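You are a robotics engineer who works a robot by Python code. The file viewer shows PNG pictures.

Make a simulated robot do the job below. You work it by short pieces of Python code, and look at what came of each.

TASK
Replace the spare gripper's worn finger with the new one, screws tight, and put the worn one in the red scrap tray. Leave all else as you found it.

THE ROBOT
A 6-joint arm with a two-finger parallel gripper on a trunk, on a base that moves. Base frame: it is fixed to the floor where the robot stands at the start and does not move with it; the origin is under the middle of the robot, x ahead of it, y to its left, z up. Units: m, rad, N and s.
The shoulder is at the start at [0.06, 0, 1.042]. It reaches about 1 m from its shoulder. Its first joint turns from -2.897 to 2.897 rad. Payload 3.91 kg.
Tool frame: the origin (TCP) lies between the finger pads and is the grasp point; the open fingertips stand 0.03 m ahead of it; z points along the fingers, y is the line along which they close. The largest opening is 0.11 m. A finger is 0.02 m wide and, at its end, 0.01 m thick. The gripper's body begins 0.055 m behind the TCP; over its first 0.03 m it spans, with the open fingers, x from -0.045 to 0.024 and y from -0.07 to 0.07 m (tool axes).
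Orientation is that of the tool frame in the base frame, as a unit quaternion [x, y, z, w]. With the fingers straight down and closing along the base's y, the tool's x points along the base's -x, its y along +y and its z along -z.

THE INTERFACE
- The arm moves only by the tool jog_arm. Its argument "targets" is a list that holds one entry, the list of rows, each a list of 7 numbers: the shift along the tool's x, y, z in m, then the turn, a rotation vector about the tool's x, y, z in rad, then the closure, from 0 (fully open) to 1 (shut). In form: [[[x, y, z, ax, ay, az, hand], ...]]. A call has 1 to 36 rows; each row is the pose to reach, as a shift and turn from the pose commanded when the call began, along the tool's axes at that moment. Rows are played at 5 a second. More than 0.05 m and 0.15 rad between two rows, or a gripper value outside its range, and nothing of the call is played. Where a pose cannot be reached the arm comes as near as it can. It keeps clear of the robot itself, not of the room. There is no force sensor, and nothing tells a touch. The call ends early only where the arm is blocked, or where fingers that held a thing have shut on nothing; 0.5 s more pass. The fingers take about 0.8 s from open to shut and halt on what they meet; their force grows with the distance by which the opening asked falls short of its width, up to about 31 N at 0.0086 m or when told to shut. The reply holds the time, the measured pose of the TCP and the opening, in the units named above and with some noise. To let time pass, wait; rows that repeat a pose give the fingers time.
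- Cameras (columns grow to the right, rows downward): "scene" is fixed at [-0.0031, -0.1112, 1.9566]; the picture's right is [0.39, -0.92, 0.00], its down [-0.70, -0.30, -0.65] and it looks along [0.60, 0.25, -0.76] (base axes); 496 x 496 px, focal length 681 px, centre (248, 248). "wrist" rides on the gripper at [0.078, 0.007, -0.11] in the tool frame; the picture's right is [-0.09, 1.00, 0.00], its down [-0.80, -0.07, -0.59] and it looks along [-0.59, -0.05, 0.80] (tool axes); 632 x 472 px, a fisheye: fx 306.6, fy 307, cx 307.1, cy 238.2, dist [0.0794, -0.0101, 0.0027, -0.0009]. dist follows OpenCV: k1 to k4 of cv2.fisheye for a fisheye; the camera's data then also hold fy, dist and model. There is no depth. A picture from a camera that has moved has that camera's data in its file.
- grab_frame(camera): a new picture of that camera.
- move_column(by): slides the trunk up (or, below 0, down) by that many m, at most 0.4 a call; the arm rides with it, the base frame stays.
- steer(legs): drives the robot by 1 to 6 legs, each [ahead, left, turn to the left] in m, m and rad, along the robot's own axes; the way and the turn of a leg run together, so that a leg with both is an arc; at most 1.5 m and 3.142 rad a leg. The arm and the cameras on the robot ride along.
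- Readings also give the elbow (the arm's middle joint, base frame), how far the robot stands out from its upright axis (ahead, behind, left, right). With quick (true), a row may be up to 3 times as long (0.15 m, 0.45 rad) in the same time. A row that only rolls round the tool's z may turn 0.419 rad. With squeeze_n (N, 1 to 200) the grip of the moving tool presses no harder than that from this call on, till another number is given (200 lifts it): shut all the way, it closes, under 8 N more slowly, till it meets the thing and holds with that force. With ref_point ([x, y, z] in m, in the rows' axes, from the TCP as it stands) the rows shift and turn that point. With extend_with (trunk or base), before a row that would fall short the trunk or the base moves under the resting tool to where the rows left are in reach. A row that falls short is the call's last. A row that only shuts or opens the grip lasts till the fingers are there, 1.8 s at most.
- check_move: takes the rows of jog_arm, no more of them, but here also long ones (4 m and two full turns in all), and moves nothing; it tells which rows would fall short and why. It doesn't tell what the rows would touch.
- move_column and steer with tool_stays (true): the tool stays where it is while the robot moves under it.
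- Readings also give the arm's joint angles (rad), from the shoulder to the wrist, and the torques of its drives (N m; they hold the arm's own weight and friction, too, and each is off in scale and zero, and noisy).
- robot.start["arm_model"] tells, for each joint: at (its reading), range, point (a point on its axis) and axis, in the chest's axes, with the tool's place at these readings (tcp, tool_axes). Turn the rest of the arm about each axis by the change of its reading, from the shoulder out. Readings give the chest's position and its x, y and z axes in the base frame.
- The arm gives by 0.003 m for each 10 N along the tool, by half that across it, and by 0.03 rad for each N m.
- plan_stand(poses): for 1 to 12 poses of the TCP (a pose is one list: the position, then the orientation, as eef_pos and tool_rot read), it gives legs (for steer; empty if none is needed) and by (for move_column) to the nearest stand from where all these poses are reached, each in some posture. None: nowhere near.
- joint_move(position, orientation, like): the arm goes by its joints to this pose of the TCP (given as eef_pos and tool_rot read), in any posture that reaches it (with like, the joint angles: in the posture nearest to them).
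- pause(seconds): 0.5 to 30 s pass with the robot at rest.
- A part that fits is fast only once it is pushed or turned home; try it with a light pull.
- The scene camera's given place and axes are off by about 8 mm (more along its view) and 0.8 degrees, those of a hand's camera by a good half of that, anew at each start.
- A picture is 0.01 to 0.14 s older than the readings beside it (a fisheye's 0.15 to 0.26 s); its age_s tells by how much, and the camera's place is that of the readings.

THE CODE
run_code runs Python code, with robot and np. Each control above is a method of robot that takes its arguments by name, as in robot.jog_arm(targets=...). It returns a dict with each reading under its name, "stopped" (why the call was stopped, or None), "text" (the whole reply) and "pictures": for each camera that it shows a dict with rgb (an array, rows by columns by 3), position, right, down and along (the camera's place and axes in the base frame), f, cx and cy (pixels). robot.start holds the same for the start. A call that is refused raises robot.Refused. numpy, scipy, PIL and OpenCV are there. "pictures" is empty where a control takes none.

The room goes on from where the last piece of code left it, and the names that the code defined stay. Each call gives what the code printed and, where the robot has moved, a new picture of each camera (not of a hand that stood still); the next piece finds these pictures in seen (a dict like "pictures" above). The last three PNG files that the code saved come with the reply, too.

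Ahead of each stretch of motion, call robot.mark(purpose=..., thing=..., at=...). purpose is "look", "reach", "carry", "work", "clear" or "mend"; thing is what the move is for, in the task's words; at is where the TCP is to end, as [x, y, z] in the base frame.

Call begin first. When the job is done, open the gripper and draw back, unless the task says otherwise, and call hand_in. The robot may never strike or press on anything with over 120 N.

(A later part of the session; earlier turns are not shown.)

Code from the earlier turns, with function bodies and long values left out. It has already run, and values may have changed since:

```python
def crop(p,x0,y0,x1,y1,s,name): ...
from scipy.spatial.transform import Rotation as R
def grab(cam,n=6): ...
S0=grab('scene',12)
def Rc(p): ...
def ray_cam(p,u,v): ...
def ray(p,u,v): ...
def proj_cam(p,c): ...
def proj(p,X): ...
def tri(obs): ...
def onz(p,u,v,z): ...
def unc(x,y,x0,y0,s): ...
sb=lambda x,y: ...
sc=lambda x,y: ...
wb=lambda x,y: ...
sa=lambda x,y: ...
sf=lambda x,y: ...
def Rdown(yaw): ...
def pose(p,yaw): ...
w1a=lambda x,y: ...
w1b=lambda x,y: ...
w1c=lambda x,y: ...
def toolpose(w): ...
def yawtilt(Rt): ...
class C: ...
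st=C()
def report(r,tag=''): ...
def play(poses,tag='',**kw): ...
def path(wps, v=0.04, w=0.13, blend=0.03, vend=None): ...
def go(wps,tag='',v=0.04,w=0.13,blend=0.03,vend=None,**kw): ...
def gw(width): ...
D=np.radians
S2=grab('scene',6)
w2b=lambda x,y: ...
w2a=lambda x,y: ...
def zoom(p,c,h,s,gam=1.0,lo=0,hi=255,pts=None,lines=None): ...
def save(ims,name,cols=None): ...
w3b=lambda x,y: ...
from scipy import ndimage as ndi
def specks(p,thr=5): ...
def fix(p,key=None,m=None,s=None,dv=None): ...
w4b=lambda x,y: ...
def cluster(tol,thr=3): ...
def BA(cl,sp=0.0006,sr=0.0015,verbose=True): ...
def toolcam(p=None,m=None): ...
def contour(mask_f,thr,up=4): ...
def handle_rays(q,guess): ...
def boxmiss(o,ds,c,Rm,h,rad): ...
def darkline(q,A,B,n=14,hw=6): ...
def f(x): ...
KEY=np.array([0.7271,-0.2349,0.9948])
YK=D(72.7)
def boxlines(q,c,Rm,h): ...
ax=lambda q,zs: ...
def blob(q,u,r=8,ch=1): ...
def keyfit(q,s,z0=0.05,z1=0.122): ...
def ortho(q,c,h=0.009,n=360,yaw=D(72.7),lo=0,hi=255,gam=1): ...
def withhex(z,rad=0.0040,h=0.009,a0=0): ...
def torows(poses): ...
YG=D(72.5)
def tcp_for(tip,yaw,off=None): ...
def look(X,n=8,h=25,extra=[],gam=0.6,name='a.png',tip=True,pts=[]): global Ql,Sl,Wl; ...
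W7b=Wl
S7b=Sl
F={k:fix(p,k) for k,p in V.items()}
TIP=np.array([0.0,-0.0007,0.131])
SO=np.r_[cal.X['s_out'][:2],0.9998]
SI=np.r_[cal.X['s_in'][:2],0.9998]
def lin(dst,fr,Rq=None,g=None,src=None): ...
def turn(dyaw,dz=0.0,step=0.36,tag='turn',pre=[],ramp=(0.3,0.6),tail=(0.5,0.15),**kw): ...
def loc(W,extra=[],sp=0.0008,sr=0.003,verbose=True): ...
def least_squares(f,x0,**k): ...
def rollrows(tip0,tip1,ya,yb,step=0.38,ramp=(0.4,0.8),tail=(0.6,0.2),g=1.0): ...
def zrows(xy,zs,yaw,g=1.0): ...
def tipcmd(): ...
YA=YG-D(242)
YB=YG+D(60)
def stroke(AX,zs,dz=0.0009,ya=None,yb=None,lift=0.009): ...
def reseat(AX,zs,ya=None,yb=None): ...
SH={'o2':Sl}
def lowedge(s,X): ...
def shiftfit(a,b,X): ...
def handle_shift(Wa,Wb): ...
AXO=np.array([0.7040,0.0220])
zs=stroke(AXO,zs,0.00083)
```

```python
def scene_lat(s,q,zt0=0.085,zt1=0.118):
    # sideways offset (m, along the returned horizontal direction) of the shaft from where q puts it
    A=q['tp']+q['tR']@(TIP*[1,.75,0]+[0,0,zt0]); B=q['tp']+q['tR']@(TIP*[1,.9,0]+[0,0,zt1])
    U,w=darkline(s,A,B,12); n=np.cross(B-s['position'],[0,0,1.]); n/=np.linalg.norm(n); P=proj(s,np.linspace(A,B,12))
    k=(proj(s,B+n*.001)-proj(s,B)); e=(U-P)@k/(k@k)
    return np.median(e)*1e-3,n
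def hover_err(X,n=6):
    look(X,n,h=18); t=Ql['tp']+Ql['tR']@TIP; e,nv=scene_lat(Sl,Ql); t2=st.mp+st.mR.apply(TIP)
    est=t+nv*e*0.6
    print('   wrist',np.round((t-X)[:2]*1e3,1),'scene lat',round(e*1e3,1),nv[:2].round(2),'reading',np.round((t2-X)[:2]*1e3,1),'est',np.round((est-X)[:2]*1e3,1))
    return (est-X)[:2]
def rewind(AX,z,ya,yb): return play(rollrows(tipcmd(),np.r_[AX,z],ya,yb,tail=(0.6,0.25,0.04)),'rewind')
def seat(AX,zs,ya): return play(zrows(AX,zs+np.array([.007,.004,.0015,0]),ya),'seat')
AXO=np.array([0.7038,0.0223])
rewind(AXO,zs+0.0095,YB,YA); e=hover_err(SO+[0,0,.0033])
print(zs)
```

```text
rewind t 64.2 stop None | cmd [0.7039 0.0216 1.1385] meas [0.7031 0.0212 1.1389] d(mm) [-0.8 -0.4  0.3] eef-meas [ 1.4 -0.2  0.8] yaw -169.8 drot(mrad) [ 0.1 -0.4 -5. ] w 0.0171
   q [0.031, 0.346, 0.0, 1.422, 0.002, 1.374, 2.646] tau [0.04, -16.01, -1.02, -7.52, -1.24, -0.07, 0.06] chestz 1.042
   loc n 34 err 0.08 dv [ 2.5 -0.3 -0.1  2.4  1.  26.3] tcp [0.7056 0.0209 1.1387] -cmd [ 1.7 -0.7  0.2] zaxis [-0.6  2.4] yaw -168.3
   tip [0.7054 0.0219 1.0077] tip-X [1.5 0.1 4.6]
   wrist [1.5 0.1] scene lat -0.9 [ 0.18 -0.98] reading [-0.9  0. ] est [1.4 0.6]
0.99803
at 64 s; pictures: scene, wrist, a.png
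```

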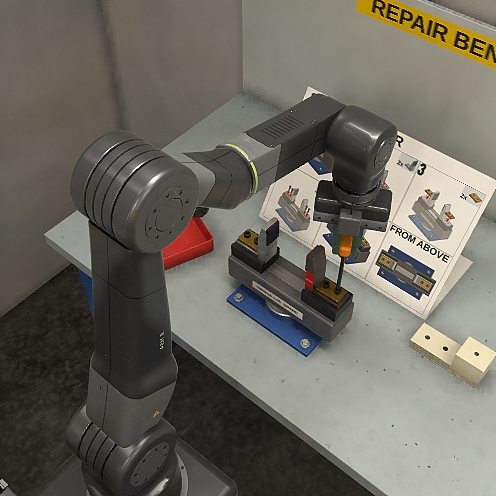

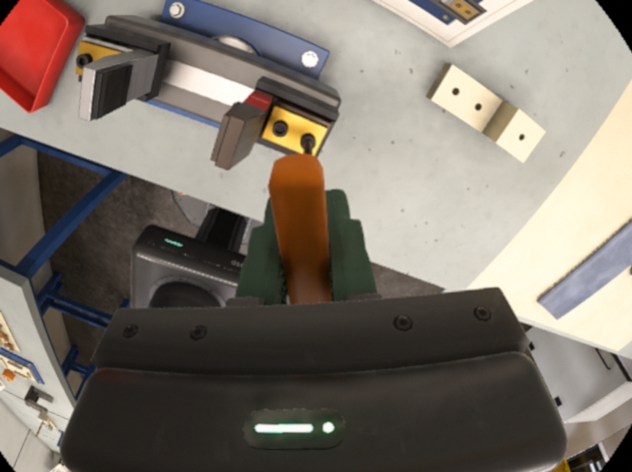

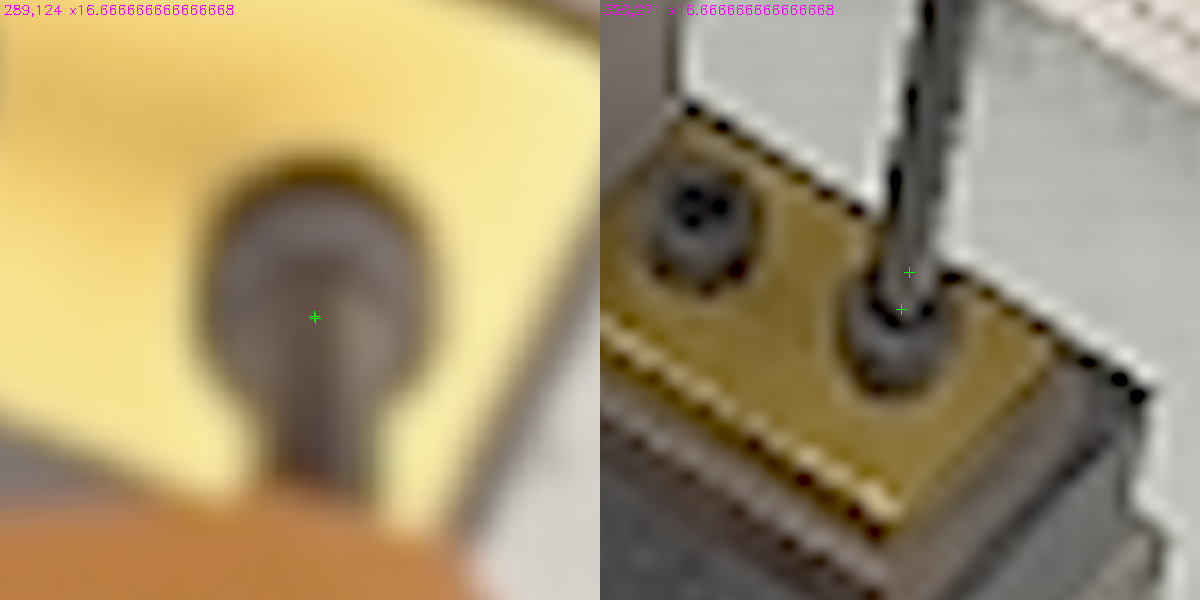

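```python
AXO=np.array([0.7037,0.0221])
seat(AXO,zs,YA)
assert st.mp[2]-st.p[2]<0.003
zs=stroke(AXO,zs,0.00083); look(SO); SH['o5']=Sl
print(shiftfit(S7b,Sl,SO),shiftfit(SH['o4'],Sl,SO),lowedge(Sl,SO))
save([zoom(s,proj(Sl,SO),12,12,0.6,pts=[proj(Sl,SO)]) for s in [S7b]+list(SH.values())],'b.png')
```

```text
seat t 65.1 stop None | cmd [0.7038 0.0214 1.129 ] meas [0.7046 0.0218 1.1307] d(mm) [0.8 0.3 1.7] eef-meas [-0.8  0.9  0.1] yaw -169.6 drot(mrad) [-3.4 -1.5 -2.1] w 0.0171
   q [0.03, 0.351, 0.0, 1.438, -0.002, 1.351, 2.648] tau [-1.49, -14.02, -0.71, -6.37, -0.77, 0.01, 0.14] chestz 1.0421
stroke t 68.8 stop None | cmd [0.7032 0.0216 1.1299] meas [0.7016 0.0213 1.1317] d(mm) [-1.6 -0.3  1.8] eef-meas [ 1.9  2.  -0.6] yaw 132.4 drot(mrad) [ 0.6  3.5 -2.2] w 0.0171
   q [0.033, 0.353, 0.0, 1.435, 0.002, 1.356, -2.627] tau [-0.45, -13.58, -1.05, -6.03, -1.09, -0.21, 0.07] chestz 1.042
lift t 69.7 stop None | cmd [0.7032 0.0216 1.1389] meas [0.7035 0.0208 1.1387] d(mm) [ 0.3 -0.8 -0.1] eef-meas [ 1.5  0.9 -0.1] yaw 132.3 drot(mrad) [ 1.1  1.5 -2.6] w 0.0171
   q [0.031, 0.346, 0.0, 1.422, 0.002, 1.374, -2.627] tau [0.13, -16.4, -1.0, -7.52, -1.37, -0.07, 0.02] chestz 1.042
   loc n 22 err 0.12 dv [ 0.4 -0.5 -0.5  0.5 -1.4  1.4] tcp [0.7039 0.0203 1.1382] -cmd [ 0.7 -1.3 -0.7] zaxis [-0.1  1.5] yaw 132.4
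   tip [0.7044 0.021  1.0072] tip-X [ 0.5 -0.8  7.4]
[ 2.96 -0.33  1.05] [-0.26  0.    0.95] (np.float64(9.39), np.float64(10.1), np.float64(59.0))
at 70 s; pictures: scene, wrist, a.png, b.png
```

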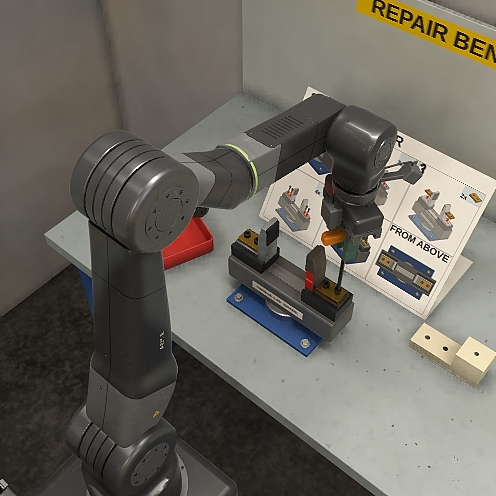

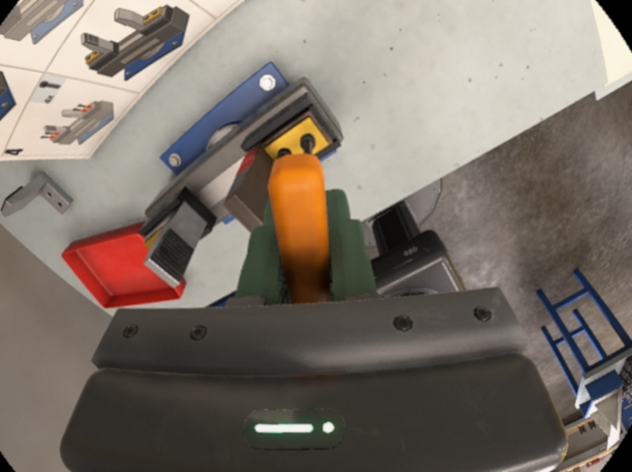

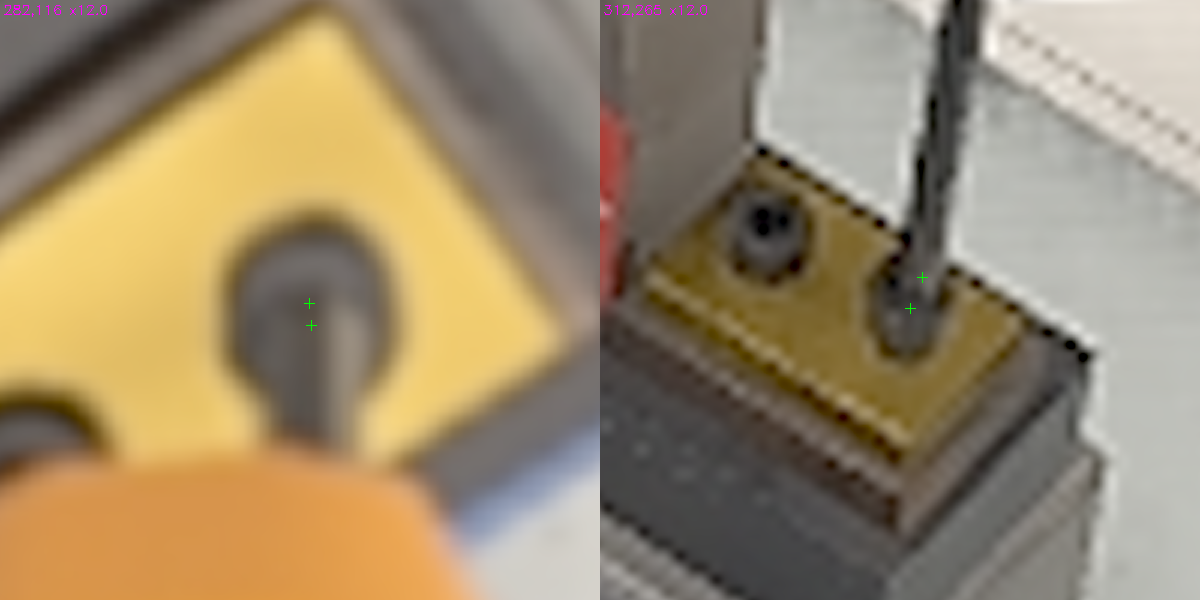

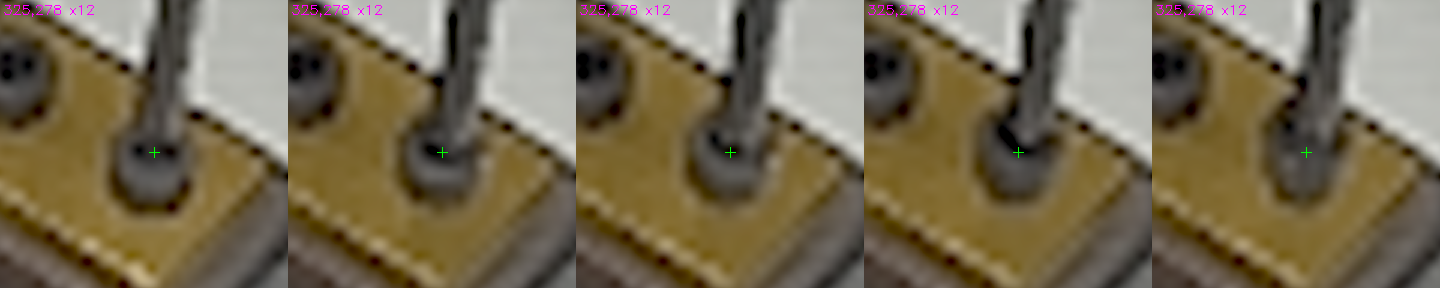

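```python
def strip(keys,X): save([zoom(SH[k],proj(Sl,X+[0,0,.004]),12,14,0.6,pts=[proj(Sl,X)]) for k in keys],'b.png')
zs+=0.0003
reseat(AXO,zs)
assert st.mp[2]-st.p[2]<0.003
zs=stroke(AXO,zs,0.00083); look(SO); SH['o6']=Sl
strip(['o3','o4','o5','o6'],SO)
```

```text
reseat t 73.8 stop None | cmd [0.7038 0.0214 1.1302] meas [0.7026 0.0215 1.131 ] d(mm) [-1.2  0.1  0.8] eef-meas [2.  0.1 0.2] yaw -169.5 drot(mrad) [0.2 1.9 0.7] w 0.0171
   q [0.033, 0.353, 0.0, 1.433, 0.0, 1.356, 2.641] tau [-0.75, -15.93, -0.86, -6.36, -1.11, -0.05, 0.13] chestz 1.0421
stroke t 77.4 stop None | cmd [0.7032 0.0216 1.131 ] meas [0.7019 0.0208 1.1323] d(mm) [-1.3 -0.8  1.3] eef-meas [ 1.1  1.  -0.5] yaw 132.4 drot(mrad) [-0.1  1.7 -1.3] w 0.0171
   q [0.033, 0.351, 0.0, 1.436, 0.002, 1.354, -2.63] tau [0.13, -14.9, -1.2, -7.09, -1.28, 0.13, 0.1] chestz 1.042
lift t 78.5 stop None | cmd [0.7032 0.0216 1.14  ] meas [0.7034 0.0221 1.1394] d(mm) [ 0.2  0.5 -0.5] eef-meas [ 0.3 -1.1  1.3] yaw 132.4 drot(mrad) [-2.6  4.5 -2. ] w 0.0171
   q [0.031, 0.344, 0.0, 1.421, -0.002, 1.377, -2.625] tau [0.04, -16.49, -1.1, -7.63, -1.3, -0.15, 0.03] chestz 1.042
   loc n 26 err 0.10 dv [ 0.8 -1.2  0.3  0.3 -1.8  0.1] tcp [0.7042 0.021  1.1397] -cmd [ 1.  -0.6 -0.3] zaxis [-2.6 -2.4] yaw 132.4
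   tip [0.7043 0.0211 1.0087] tip-X [ 0.4 -0.7  8.9]
at 78 s; pictures: scene, wrist, a.png, b.png
```

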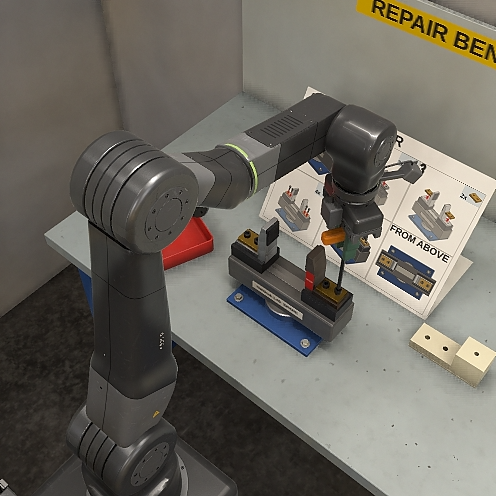

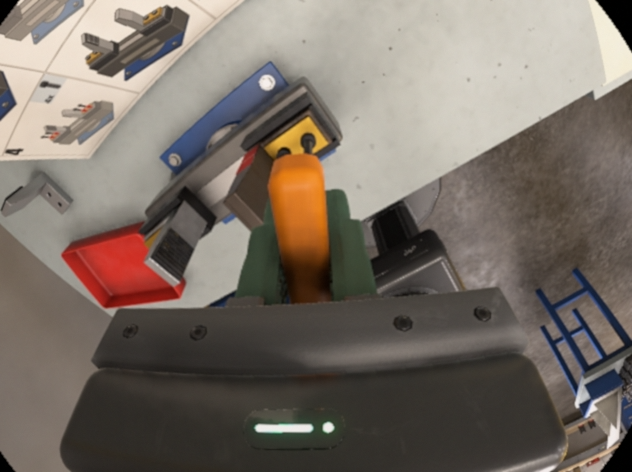

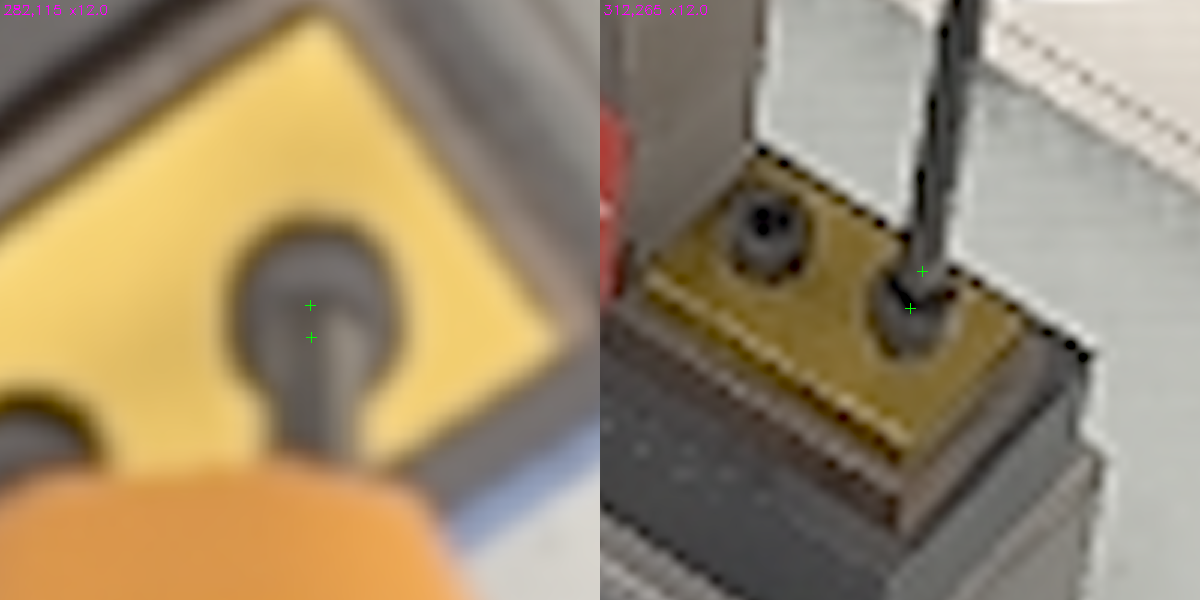

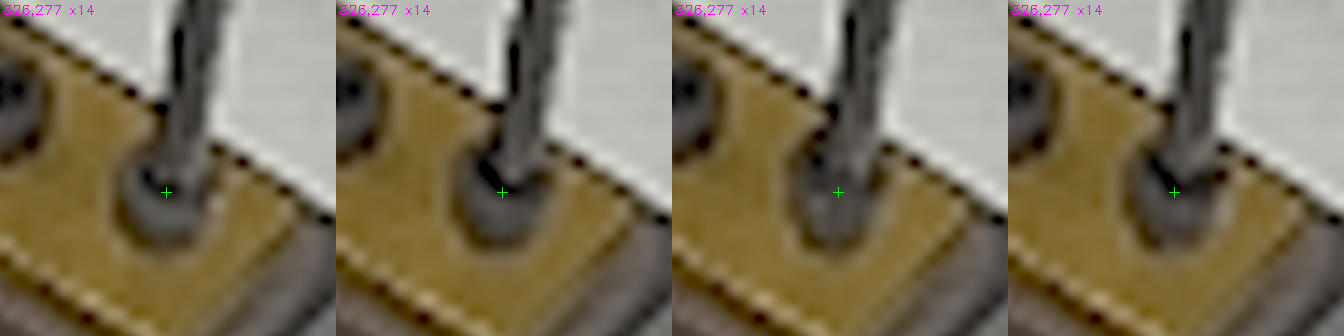

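```python
AXI=SI[:2]+(AXO-SO[:2]); print(AXI)
robot.mark(purpose='carry',thing='hex key to the inner screw',at=tcp_for(np.r_[AXI,1.005],YG-D(240)).tolist())
t0=tipcmd()
try:
    r=play(rollrows(t0,np.r_[AXI,1.008],YB,YG-D(240))+zrows(AXI,[1.0055,1.005],YG-D(240)),'toSI')
except robot.Refused as ex:
    print(ex)
    a=rollrows(t0,np.r_[AXI,1.009],YB,YB-0.4,step=0.14,ramp=(0.6,),tail=(0.6,))
    r=play(a+rollrows(np.r_[AXI,1.009],np.r_[AXI,1.008],YB-0.4,YG-D(240),ramp=(.6,))+zrows(AXI,[1.0055,1.005],YG-D(240)),'toSI')
e=hover_err(SI,12); Qi0=Ql; SH['i0']=Sl
save([zoom(Ql,proj(Ql,SO),18,16,.6,pts=proj(Ql,SO+np.outer([0,.002,.004,.006],[0,0,1]))),zoom(Sl,proj(Sl,SO),12,24,.6,pts=proj(Sl,SO+np.outer([0,.002,.004,.006],[0,0,1])))],'b.png')
```

```text
[0.7113 0.0457]
row 4 steps farther than a row can; nothing moved
toSI t 82.8 stop None | cmd [0.7115 0.045  1.136 ] meas [0.7109 0.0437 1.1352] d(mm) [-0.6 -1.3 -0.8] eef-meas [ 0.4  1.6 -0.1] yaw -167.6 drot(mrad) [-3.8  5.2 -0.9] w 0.0171
   q [-0.024, 0.344, 0.0, 1.435, -0.003, 1.367, 2.665] tau [0.0, -16.06, -0.93, -8.06, -1.28, -0.01, 0.03] chestz 1.042
   loc n 37 err 0.10 dv [ 1.7  1.2  1.3  1.   0.9 -2.2] tcp [0.7125 0.045  1.1365] -cmd [ 1.  -0.1  0.5] zaxis [-6.1 -2.8] yaw -167.7
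   tip [0.7116 0.0453 1.0055] tip-X [ 0.  -0.2  5.7]
   wrist [ 0.  -0.2] scene lat 0.7 [ 0.21 -0.98] reading [-1.5 -1.6] est [ 0.1 -0.6]
at 83 s; pictures: scene, wrist, a.png, b.png
```

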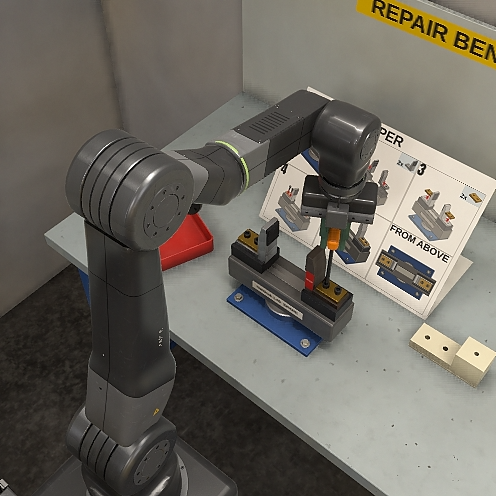

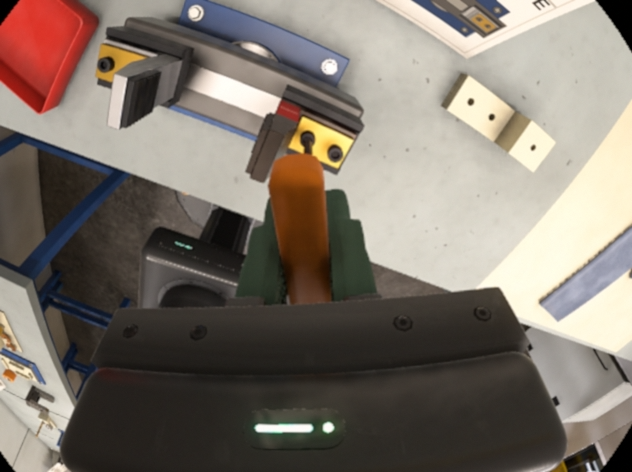

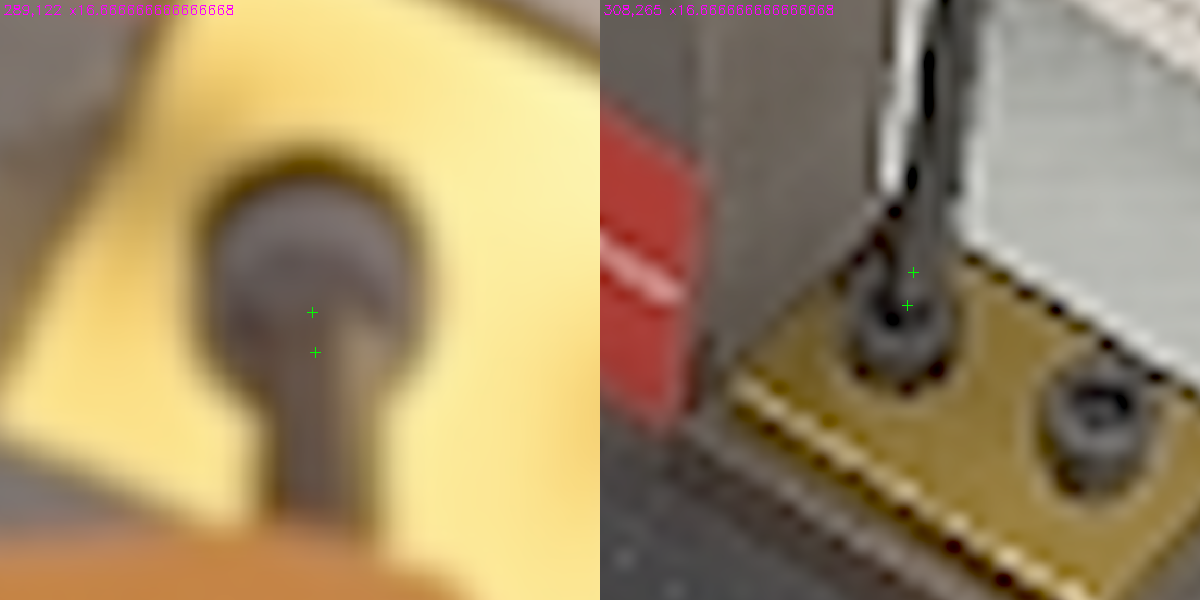

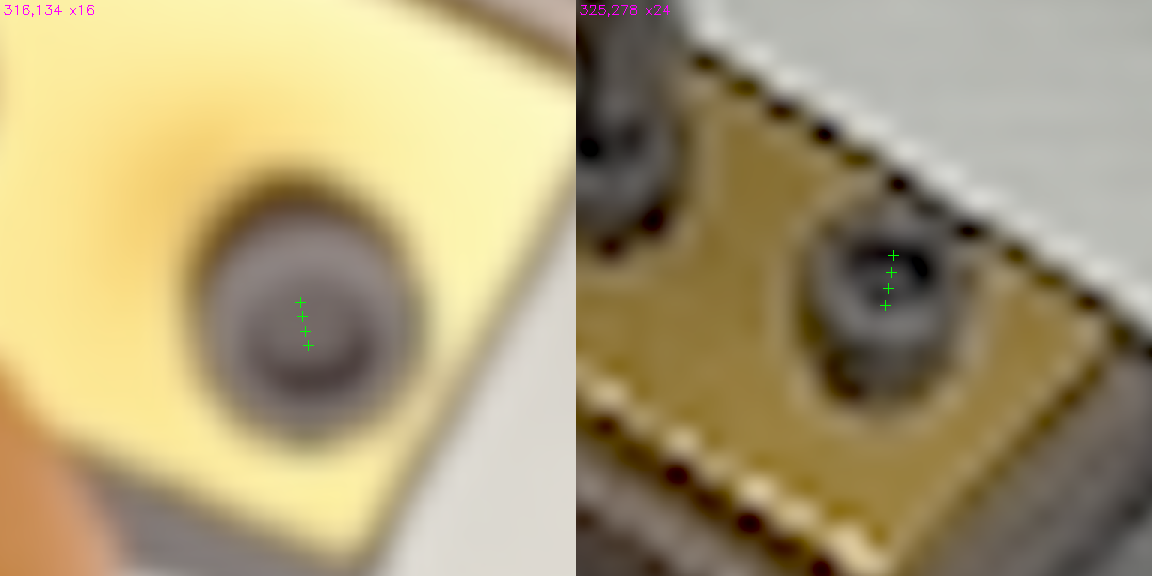

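```python
AXI=AXI+[0.0002,0.0005]; zs=0.9948; Y0=YG-D(240)
robot.mark(purpose='work',thing='inner screw (loosen)',at=tcp_for(np.r_[AXI,zs],Y0).tolist())
r=play(zrows(AXI,zs+np.array([.008,.005,.002,0]),Y0),'seat')
assert st.mp[2]-st.p[2]<0.003
pp=rollrows(np.r_[AXI,zs],np.r_[AXI,zs+.00083],Y0,YB,ramp=(.15,.3,.4,.5,.7)); zs+=.00083
r=play(pp+zrows(AXI,zs+.0095*np.array([.4,.85,1]),YB),'stroke+lift')
look(SI); SH['i1']=Sl; Qi1=Ql
save([zoom(Ql,proj(Ql,SO),18,16,.6,pts=proj(Ql,SO+np.outer([0,.002,.004,.006],[0,0,1]))),zoom(Sl,proj(Sl,SO),12,24,.6,pts=proj(Sl,SO+np.outer([0,.002,.004,.006],[0,0,1])))],'b.png')
```

```text
seat t 83.9 stop None | cmd [0.7117 0.0455 1.1258] meas [0.7116 0.0462 1.1268] d(mm) [-0.1  0.7  1. ] eef-meas [ 1.  -0.5 -0.5] yaw -167.6 drot(mrad) [-5.6  3.8 -1.2] w 0.0171
   q [-0.03, 0.351, 0.0, 1.452, -0.005, 1.342, 2.672] tau [-1.19, -13.81, -1.34, -6.3, -0.84, -0.37, 0.14] chestz 1.0421
stroke+lift t 88.6 stop None | cmd [0.711  0.0458 1.1361] meas [0.7114 0.0455 1.1359] d(mm) [ 0.3 -0.2 -0.2] eef-meas [ 0.5  0.7 -1.8] yaw 132.1 drot(mrad) [-1.5 -0.5 -7.1] w 0.0171
   q [-0.024, 0.34, 0.0, 1.438, 0.0, 1.361, -2.566] tau [-0.05, -15.82, -1.02, -7.62, -1.25, 0.01, 0.0] chestz 1.042
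   loc n 23 err 0.11 dv [-0.5 -0.6 -0.7  0.6  1.9  1.6] tcp [0.7108 0.045  1.1352] -cmd [-0.2 -0.8 -1. ] zaxis [-1.4 -0.9] yaw 132.2
   tip [0.7112 0.0453 1.0042] tip-X [-0.4 -0.1  4.4]
at 89 s; pictures: scene, wrist, a.png, b.png
```

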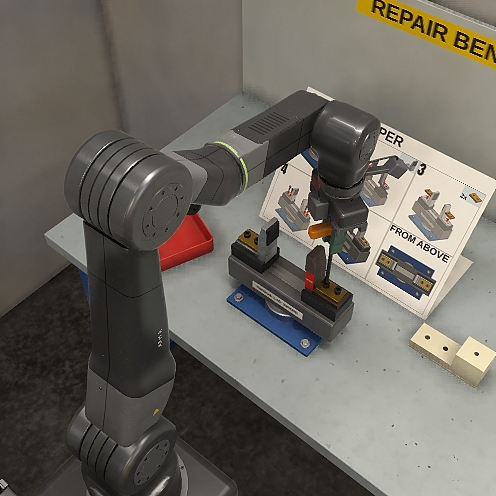

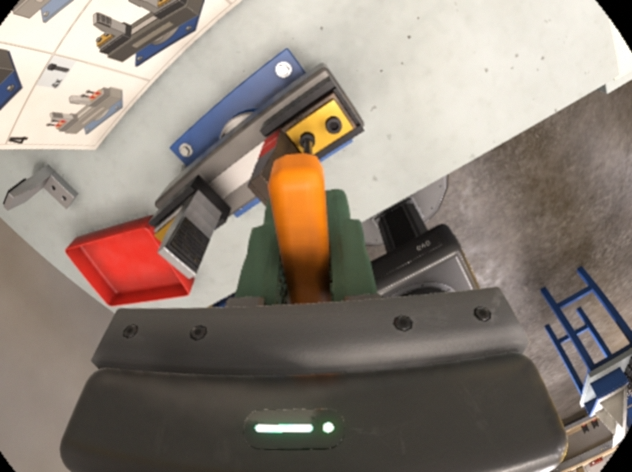

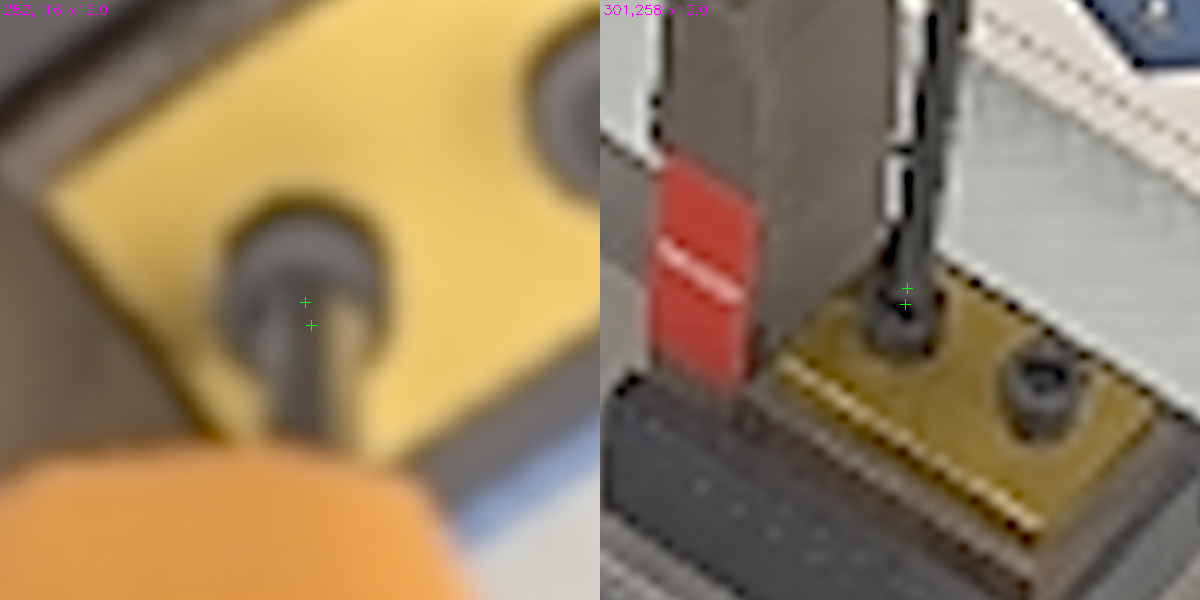

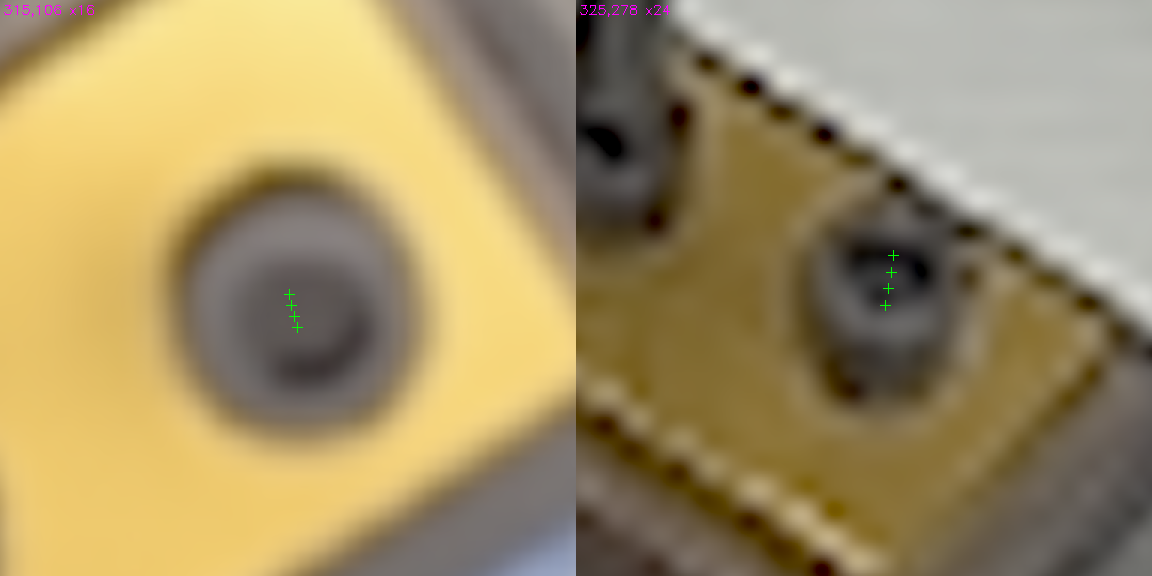

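```python
def topshift(a,Xa,b,Xb):
    ua=proj(F['S'],Xa); ub=proj(F['S'],Xb); d=proj(F['S'],Xb+[0,0,.001])-ub; yy,xx=np.mgrid[-2.5:3.6:.5,-5:5.1:.5]
    smp=lambda s,u:np.stack([ndi.map_coordinates(ndi.gaussian_filter(s['rgb'][...,c].astype(float),.7),[u[1]+yy,u[0]+xx],order=3) for c in range(3)]).ravel()
    A=smp(a,ua); o=least_squares(lambda x:smp(b,ub+d*x[0]+[x[1],0])*x[2]+x[3]-A,[4,0,1,0]); return o.x.round(2)
for a in(S0,S2): print([topshift(a,SO,SH[k],SO) for k in('i0','i1')])
print([topshift(S7b,SI,SH[k],SO) for k in('i0','i1')])
def cycle(AX,zs,key,X,ya=None,yb=None,dz=.00083):
    ya=YA if ya is None else ya; yb=YB if yb is None else yb
    reseat(AX,zs,ya,yb)
    assert st.mp[2]-st.p[2]<0.003,'not seated'
    play(rollrows(np.r_[AX,zs],np.r_[AX,zs+dz],ya,yb)+zrows(AX,zs+dz+.0095*np.array([.4,.85,1]),yb),'stroke+lift')
    look(X); SH[key]=Sl; WH[key]=Ql
    return zs+dz
WH={}
for k in(2,3,4,5): zs=cycle(AXI,zs,f'i{k}',SI)
strip(['i2','i3','i4','i5'],SI)
```

```text
[array([ 2.86, -0.11,  1.3 ,  2.53]), array([ 2.53, -0.23,  1.4 ,  5.97])]
[array([ 2.81, -0.09,  1.12,  2.63]), array([ 2.47, -0.2 ,  1.2 ,  5.52])]
[array([3.68, 0.28, 0.6 , 3.36]), array([3.1 , 0.2 , 0.64, 4.8 ])]
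reseat t 92.7 stop None | cmd [0.7117 0.0455 1.1266] meas [0.7111 0.0464 1.127 ] d(mm) [-0.6  0.9  0.4] eef-meas [0.9 0.4 0.6] yaw -169.5 drot(mrad) [-5.5  3.5  0.2] w 0.0171
   q [-0.028, 0.349, 0.0, 1.45, -0.003, 1.344, 2.7] tau [0.47, -15.43, -1.11, -6.71, -1.42, -0.41, 0.04] chestz 1.0421
stroke+lift t 96.8 stop None | cmd [0.711  0.0458 1.137 ] meas [0.7116 0.0448 1.1368] d(mm) [ 0.5 -0.9 -0.1] eef-meas [-0.6  1.4 -0.6] yaw 132.4 drot(mrad) [-4.5  0.3 -2.2] w 0.0171
   q [-0.028, 0.339, 0.0, 1.438, -0.002, 1.363, -2.567] tau [-0.69, -16.29, -1.05, -7.98, -1.36, -0.03, 0.12] chestz 1.042
   loc n 24 err 0.11 dv [-0.1 -0.1 -1.7  2.8 -0.4  1.1] tcp [0.7114 0.0447 1.1351] -cmd [ 0.4 -1.  -1.9] zaxis [ 0.1 -1.7] yaw 132.4
   tip [0.712  0.045  1.0041] tip-X [ 0.4 -0.5  4.3]
reseat t 101.3 stop None | cmd [0.7117 0.0455 1.1275] meas [0.7105 0.0467 1.1286] d(mm) [-1.2  1.2  1.1] eef-meas [ 0.4 -0.7 -0.2] yaw -169.4 drot(mrad) [-3.2 -0.3  1.3] w 0.0171
   q [-0.028, 0.347, 0.0, 1.45, -0.002, 1.344, 2.7] tau [-0.79, -14.92, -1.09, -6.62, -0.94, -0.41, 0.07] chestz 1.0421
stroke+lift t 105.4 stop None | cmd [0.711  0.0458 1.1378] meas [0.7114 0.0451 1.138 ] d(mm) [ 0.4 -0.7  0.2] eef-meas [ 1.9  0.2 -1.7] yaw 132.5 drot(mrad) [-0.5  1.3 -0.1] w 0.0171
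   q [-0.026, 0.34, 0.0, 1.433, 0.0, 1.368, -2.571] tau [-0.82, -16.61, -1.04, -7.88, -1.35, 0.04, 0.08] chestz 1.042
   loc n 24 err 0.11 dv [ 0.  -1.1 -1.5 -0.  -0.7  0.4] tcp [0.7114 0.044  1.1366] -cmd [ 0.4 -1.7 -1.2] zaxis [-0.5 -0.5] yaw 132.5
   tip [0.7119 0.0444 1.0056] tip-X [ 0.3 -1.   5.8]
reseat t 109.6 stop None | cmd [0.7117 0.0455 1.1283] meas [0.7116 0.045  1.1297] d(mm) [-0.1 -0.6  1.4] eef-meas [1.6 1.4 0.5] yaw -169.5 drot(mrad) [-5.1 -1.3  0.5] w 0.0171
   q [-0.028, 0.346, 0.0, 1.45, -0.003, 1.344, 2.704] tau [-0.39, -13.45, -0.91, -5.36, -0.86, -0.23, 0.06] chestz 1.0422
stroke+lift t 113.6 stop None | cmd [0.711  0.0458 1.1386] meas [0.7106 0.0444 1.1392] d(mm) [-0.4 -1.4  0.5] eef-meas [ 0.2  1.  -1. ] yaw 132.5 drot(mrad) [ 0.  -1.  -0.3] w 0.0171
   q [-0.024, 0.337, 0.0, 1.435, 0.003, 1.368, -2.573] tau [-0.1, -16.3, -1.09, -8.18, -1.22, -0.02, 0.05] chestz 1.042
   loc n 22 err 0.10 dv [ 0.2  0.3 -4.4  1.  -0.6 -1.7] tcp [0.7108 0.0446 1.1348] -cmd [-0.2 -1.1 -3.8] zaxis [1.6 1.1] yaw 132.4
   tip [0.7115 0.0453 1.0038] tip-X [-0.1 -0.2  4. ]
reseat t 118.0 stop None | cmd [0.7117 0.0455 1.1291] meas [0.7115 0.0456 1.1304] d(mm) [-0.2  0.1  1.3] eef-meas [0.2 0.4 0.5] yaw -169.3 drot(mrad) [-8.2  2.2  3.1] w 0.0171
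   q [-0.031, 0.347, 0.0, 1.447, -0.007, 1.351, 2.704] tau [-0.98, -13.99, -0.88, -5.87, -0.73, -0.51, 0.1] chestz 1.0421
stroke+lift t 122.1 stop None | cmd [0.711  0.0458 1.1395] meas [0.7098 0.046  1.1383] d(mm) [-1.2  0.3 -1.1] eef-meas [ 1.3 -0.7 -0.6] yaw 132.6 drot(mrad) [0.7 1.3 1.5] w 0.0171
   q [-0.024, 0.335, 0.0, 1.435, 0.002, 1.37, -2.573] tau [-0.02, -16.42, -0.92, -7.79, -1.22, 0.03, 0.05] chestz 1.042
   loc n 24 err 0.14 dv [ 1.  -0.7 -1.1  0.1 -2.1  0.8] tcp [0.7108 0.0454 1.1372] -cmd [-0.3 -0.4 -2.2] zaxis [0.8 0.7] yaw 132.6
   tip [0.7114 0.0459 1.0062] tip-X [-0.2  0.5  6.4]
at 122 s; pictures: scene, wrist, a.png, b.png
```

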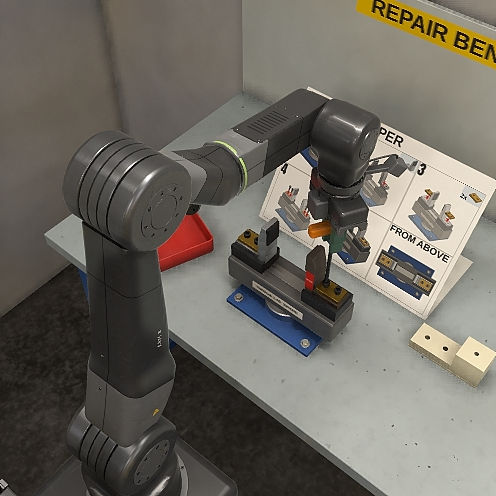

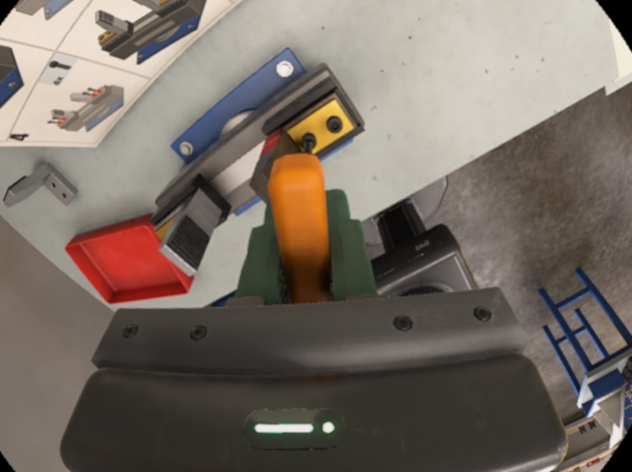

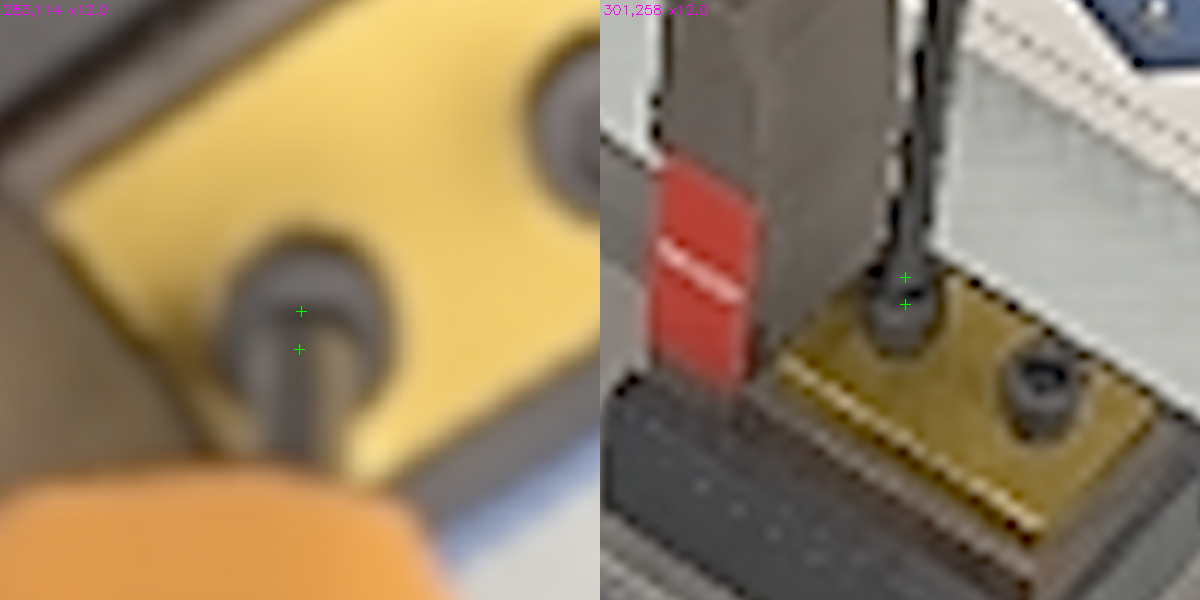

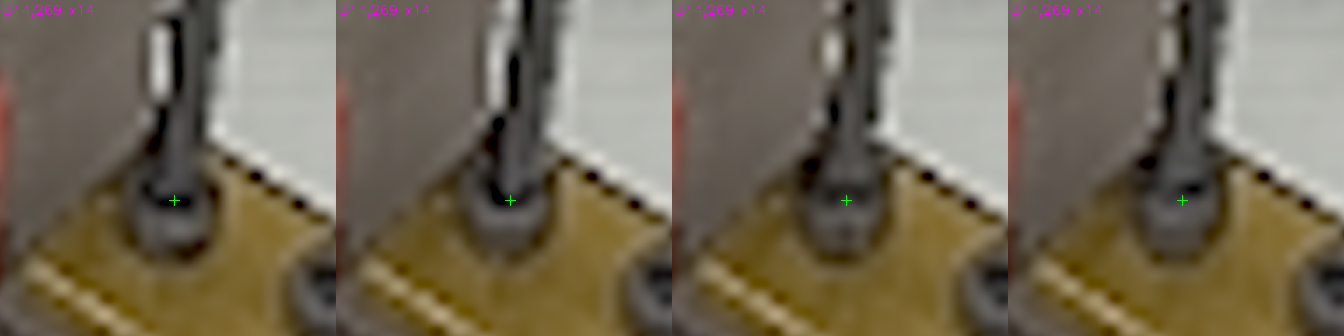

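```python
zs=0.9987
reseat(AXI,zs)
assert st.mp[2]-st.p[2]<0.003,'not seated'
r=play(rollrows(np.r_[AXI,zs],np.r_[AXI,zs+.0003],YA,YG)+zrows(AXI,zs+np.array([.004,.009,.016,.021,.022]),YG),'stroke+lift')
look(SI); SH['i6']=Sl; WH['i6']=Ql
P=np.r_[SO+np.outer([0,.002,.004,.006],[0,0,1]),SI+np.outer([0,.002,.004,.006],[0,0,1])]
save([zoom(Ql,proj(Ql,(SO+SI)/2),36,9,.6,pts=proj(Ql,P)),zoom(Sl,proj(Sl,(SO+SI)/2),18,18,.6,pts=proj(Sl,P))],'b.png')
```

```text
reseat t 126.2 stop None | cmd [0.7117 0.0455 1.1297] meas [0.7117 0.0447 1.1325] d(mm) [-0.  -0.8  2.8] eef-meas [-0.2  1.8 -0.7] yaw -169.4 drot(mrad) [-3.5  4.3  1.8] w 0.0171
   q [-0.026, 0.347, 0.0, 1.443, -0.003, 1.354, 2.698] tau [-0.68, -14.46, -1.42, -6.51, -1.11, -0.2, 0.1] chestz 1.0421
stroke+lift t 130.4 stop None | cmd [0.7109 0.0464 1.1517] meas [0.7108 0.0459 1.1508] d(mm) [-0.1 -0.6 -0.9] eef-meas [ 0.7  0.7 -0.2] yaw 72.4 drot(mrad) [-1.3  3.5 -2.2] w 0.0171
   q [-0.028, 0.326, 0.0, 1.412, -0.002, 1.403, -1.518] tau [-0.8, -16.1, -0.96, -7.53, -1.39, 0.01, 0.11] chestz 1.042
   loc n 10 err 0.08 dv [ 0.1  0.1 -0.3 -0.8 -1.2  1.8] tcp [0.7109 0.046  1.1505] -cmd [-0.  -0.4 -1.2] zaxis [-2.2 -2.1] yaw 72.5
   tip [0.7112 0.0455 1.0195] tip-X [-0.3  0.1 19.7]
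at 130 s; pictures: scene, wrist, a.png, b.png
```

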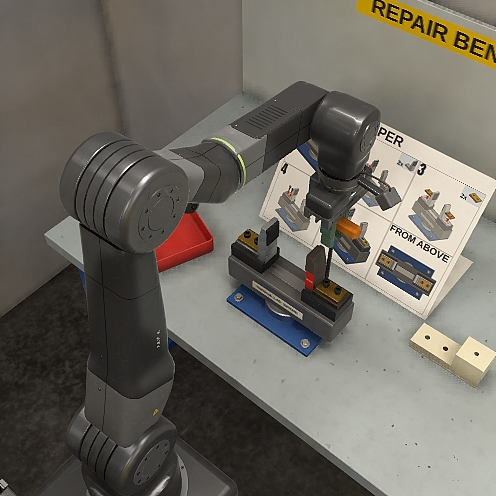

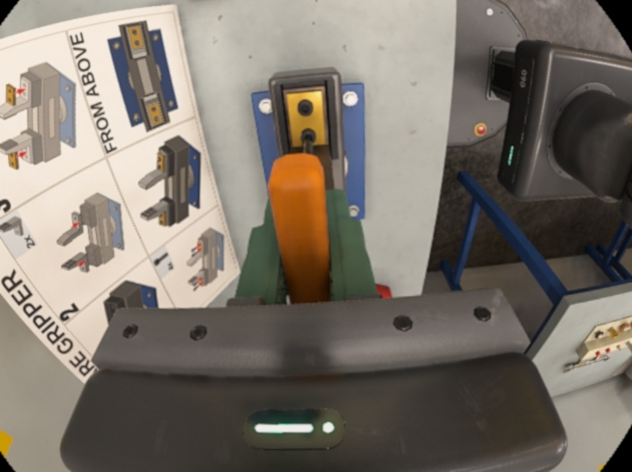

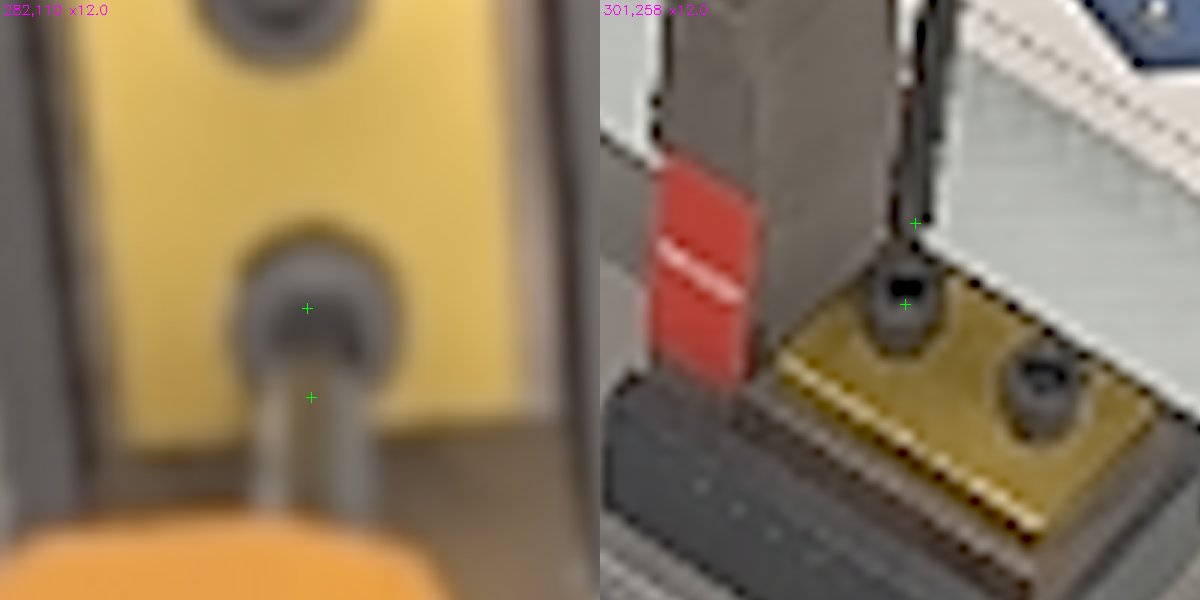

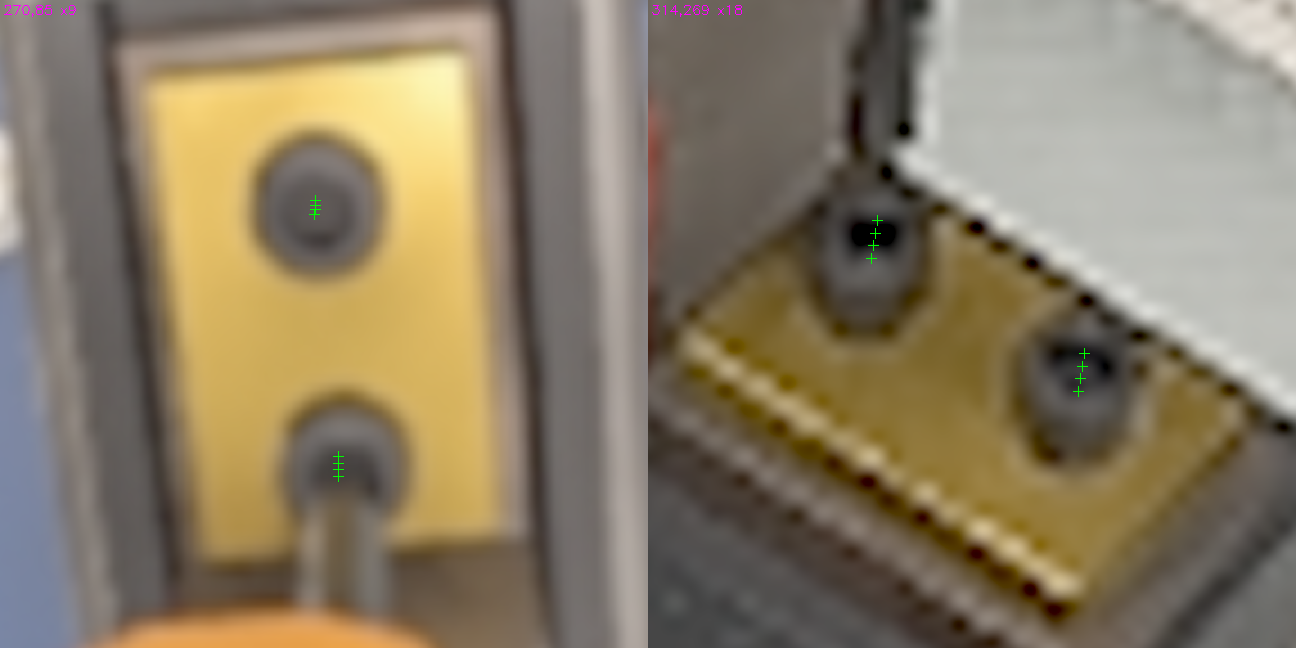

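```python
KH=np.array([0.7272,-0.2351,0.9185])
T=tcp_for(KH+[0,0,0.006],YK)
robot.mark(purpose='carry',thing='hex key back to its holder',at=KEY.tolist())
def soft(pp,f=0.85):
    # split the last step so that the move ends gently
    a=pp[-2] if len(pp)>1 else (st.p,st.R,st.g); b=pp[-1]
    return pp[:-1]+[(a[0]+f*(b[0]-a[0]),a[1]*R.from_rotvec(f*(a[1].inv()*b[1]).as_rotvec()),b[2]),b]
pp=soft(path([([0.715,-0.04,1.15],Rdown(YK),1),(T+[0,0.0,0.035],Rdown(YK),1),(T,Rdown(YK),1)],blend=0.025,vend=0.2))
r=play(pp,'overhole'); e=hover_err(KH,8)
```

```text
overhole t 133.8 stop None | cmd [ 0.7265 -0.2349  1.0555] meas [ 0.728  -0.2358  1.0563] d(mm) [ 1.5 -0.9  0.8] eef-meas [-0.   0.2 -0.6] yaw 72.4 drot(mrad) [ 0.   1.9 -4.9] w 0.0171
   q [0.433, 0.799, 0.0, 0.958, -0.002, 1.384, -1.981] tau [0.07, -26.7, -0.93, -7.56, -1.28, 0.03, 0.02] chestz 1.0417
   loc n 40 err 0.05 dv [-0.5 -0.4 -0.7  0.2 -0.7 -0.4] tcp [ 0.7275 -0.2362  1.0556] -cmd [ 1.  -1.3  0.1] zaxis [-1.2  0.3] yaw 72.4
   tip [ 0.7281 -0.2363  0.9246] tip-X [ 0.9 -1.2  6.1]
   wrist [ 0.9 -1.2] scene lat -0.8 [-0.17 -0.99] reading [ 1.2 -0.9] est [ 0.9 -0.8]
at 134 s; pictures: scene, wrist, a.png
```

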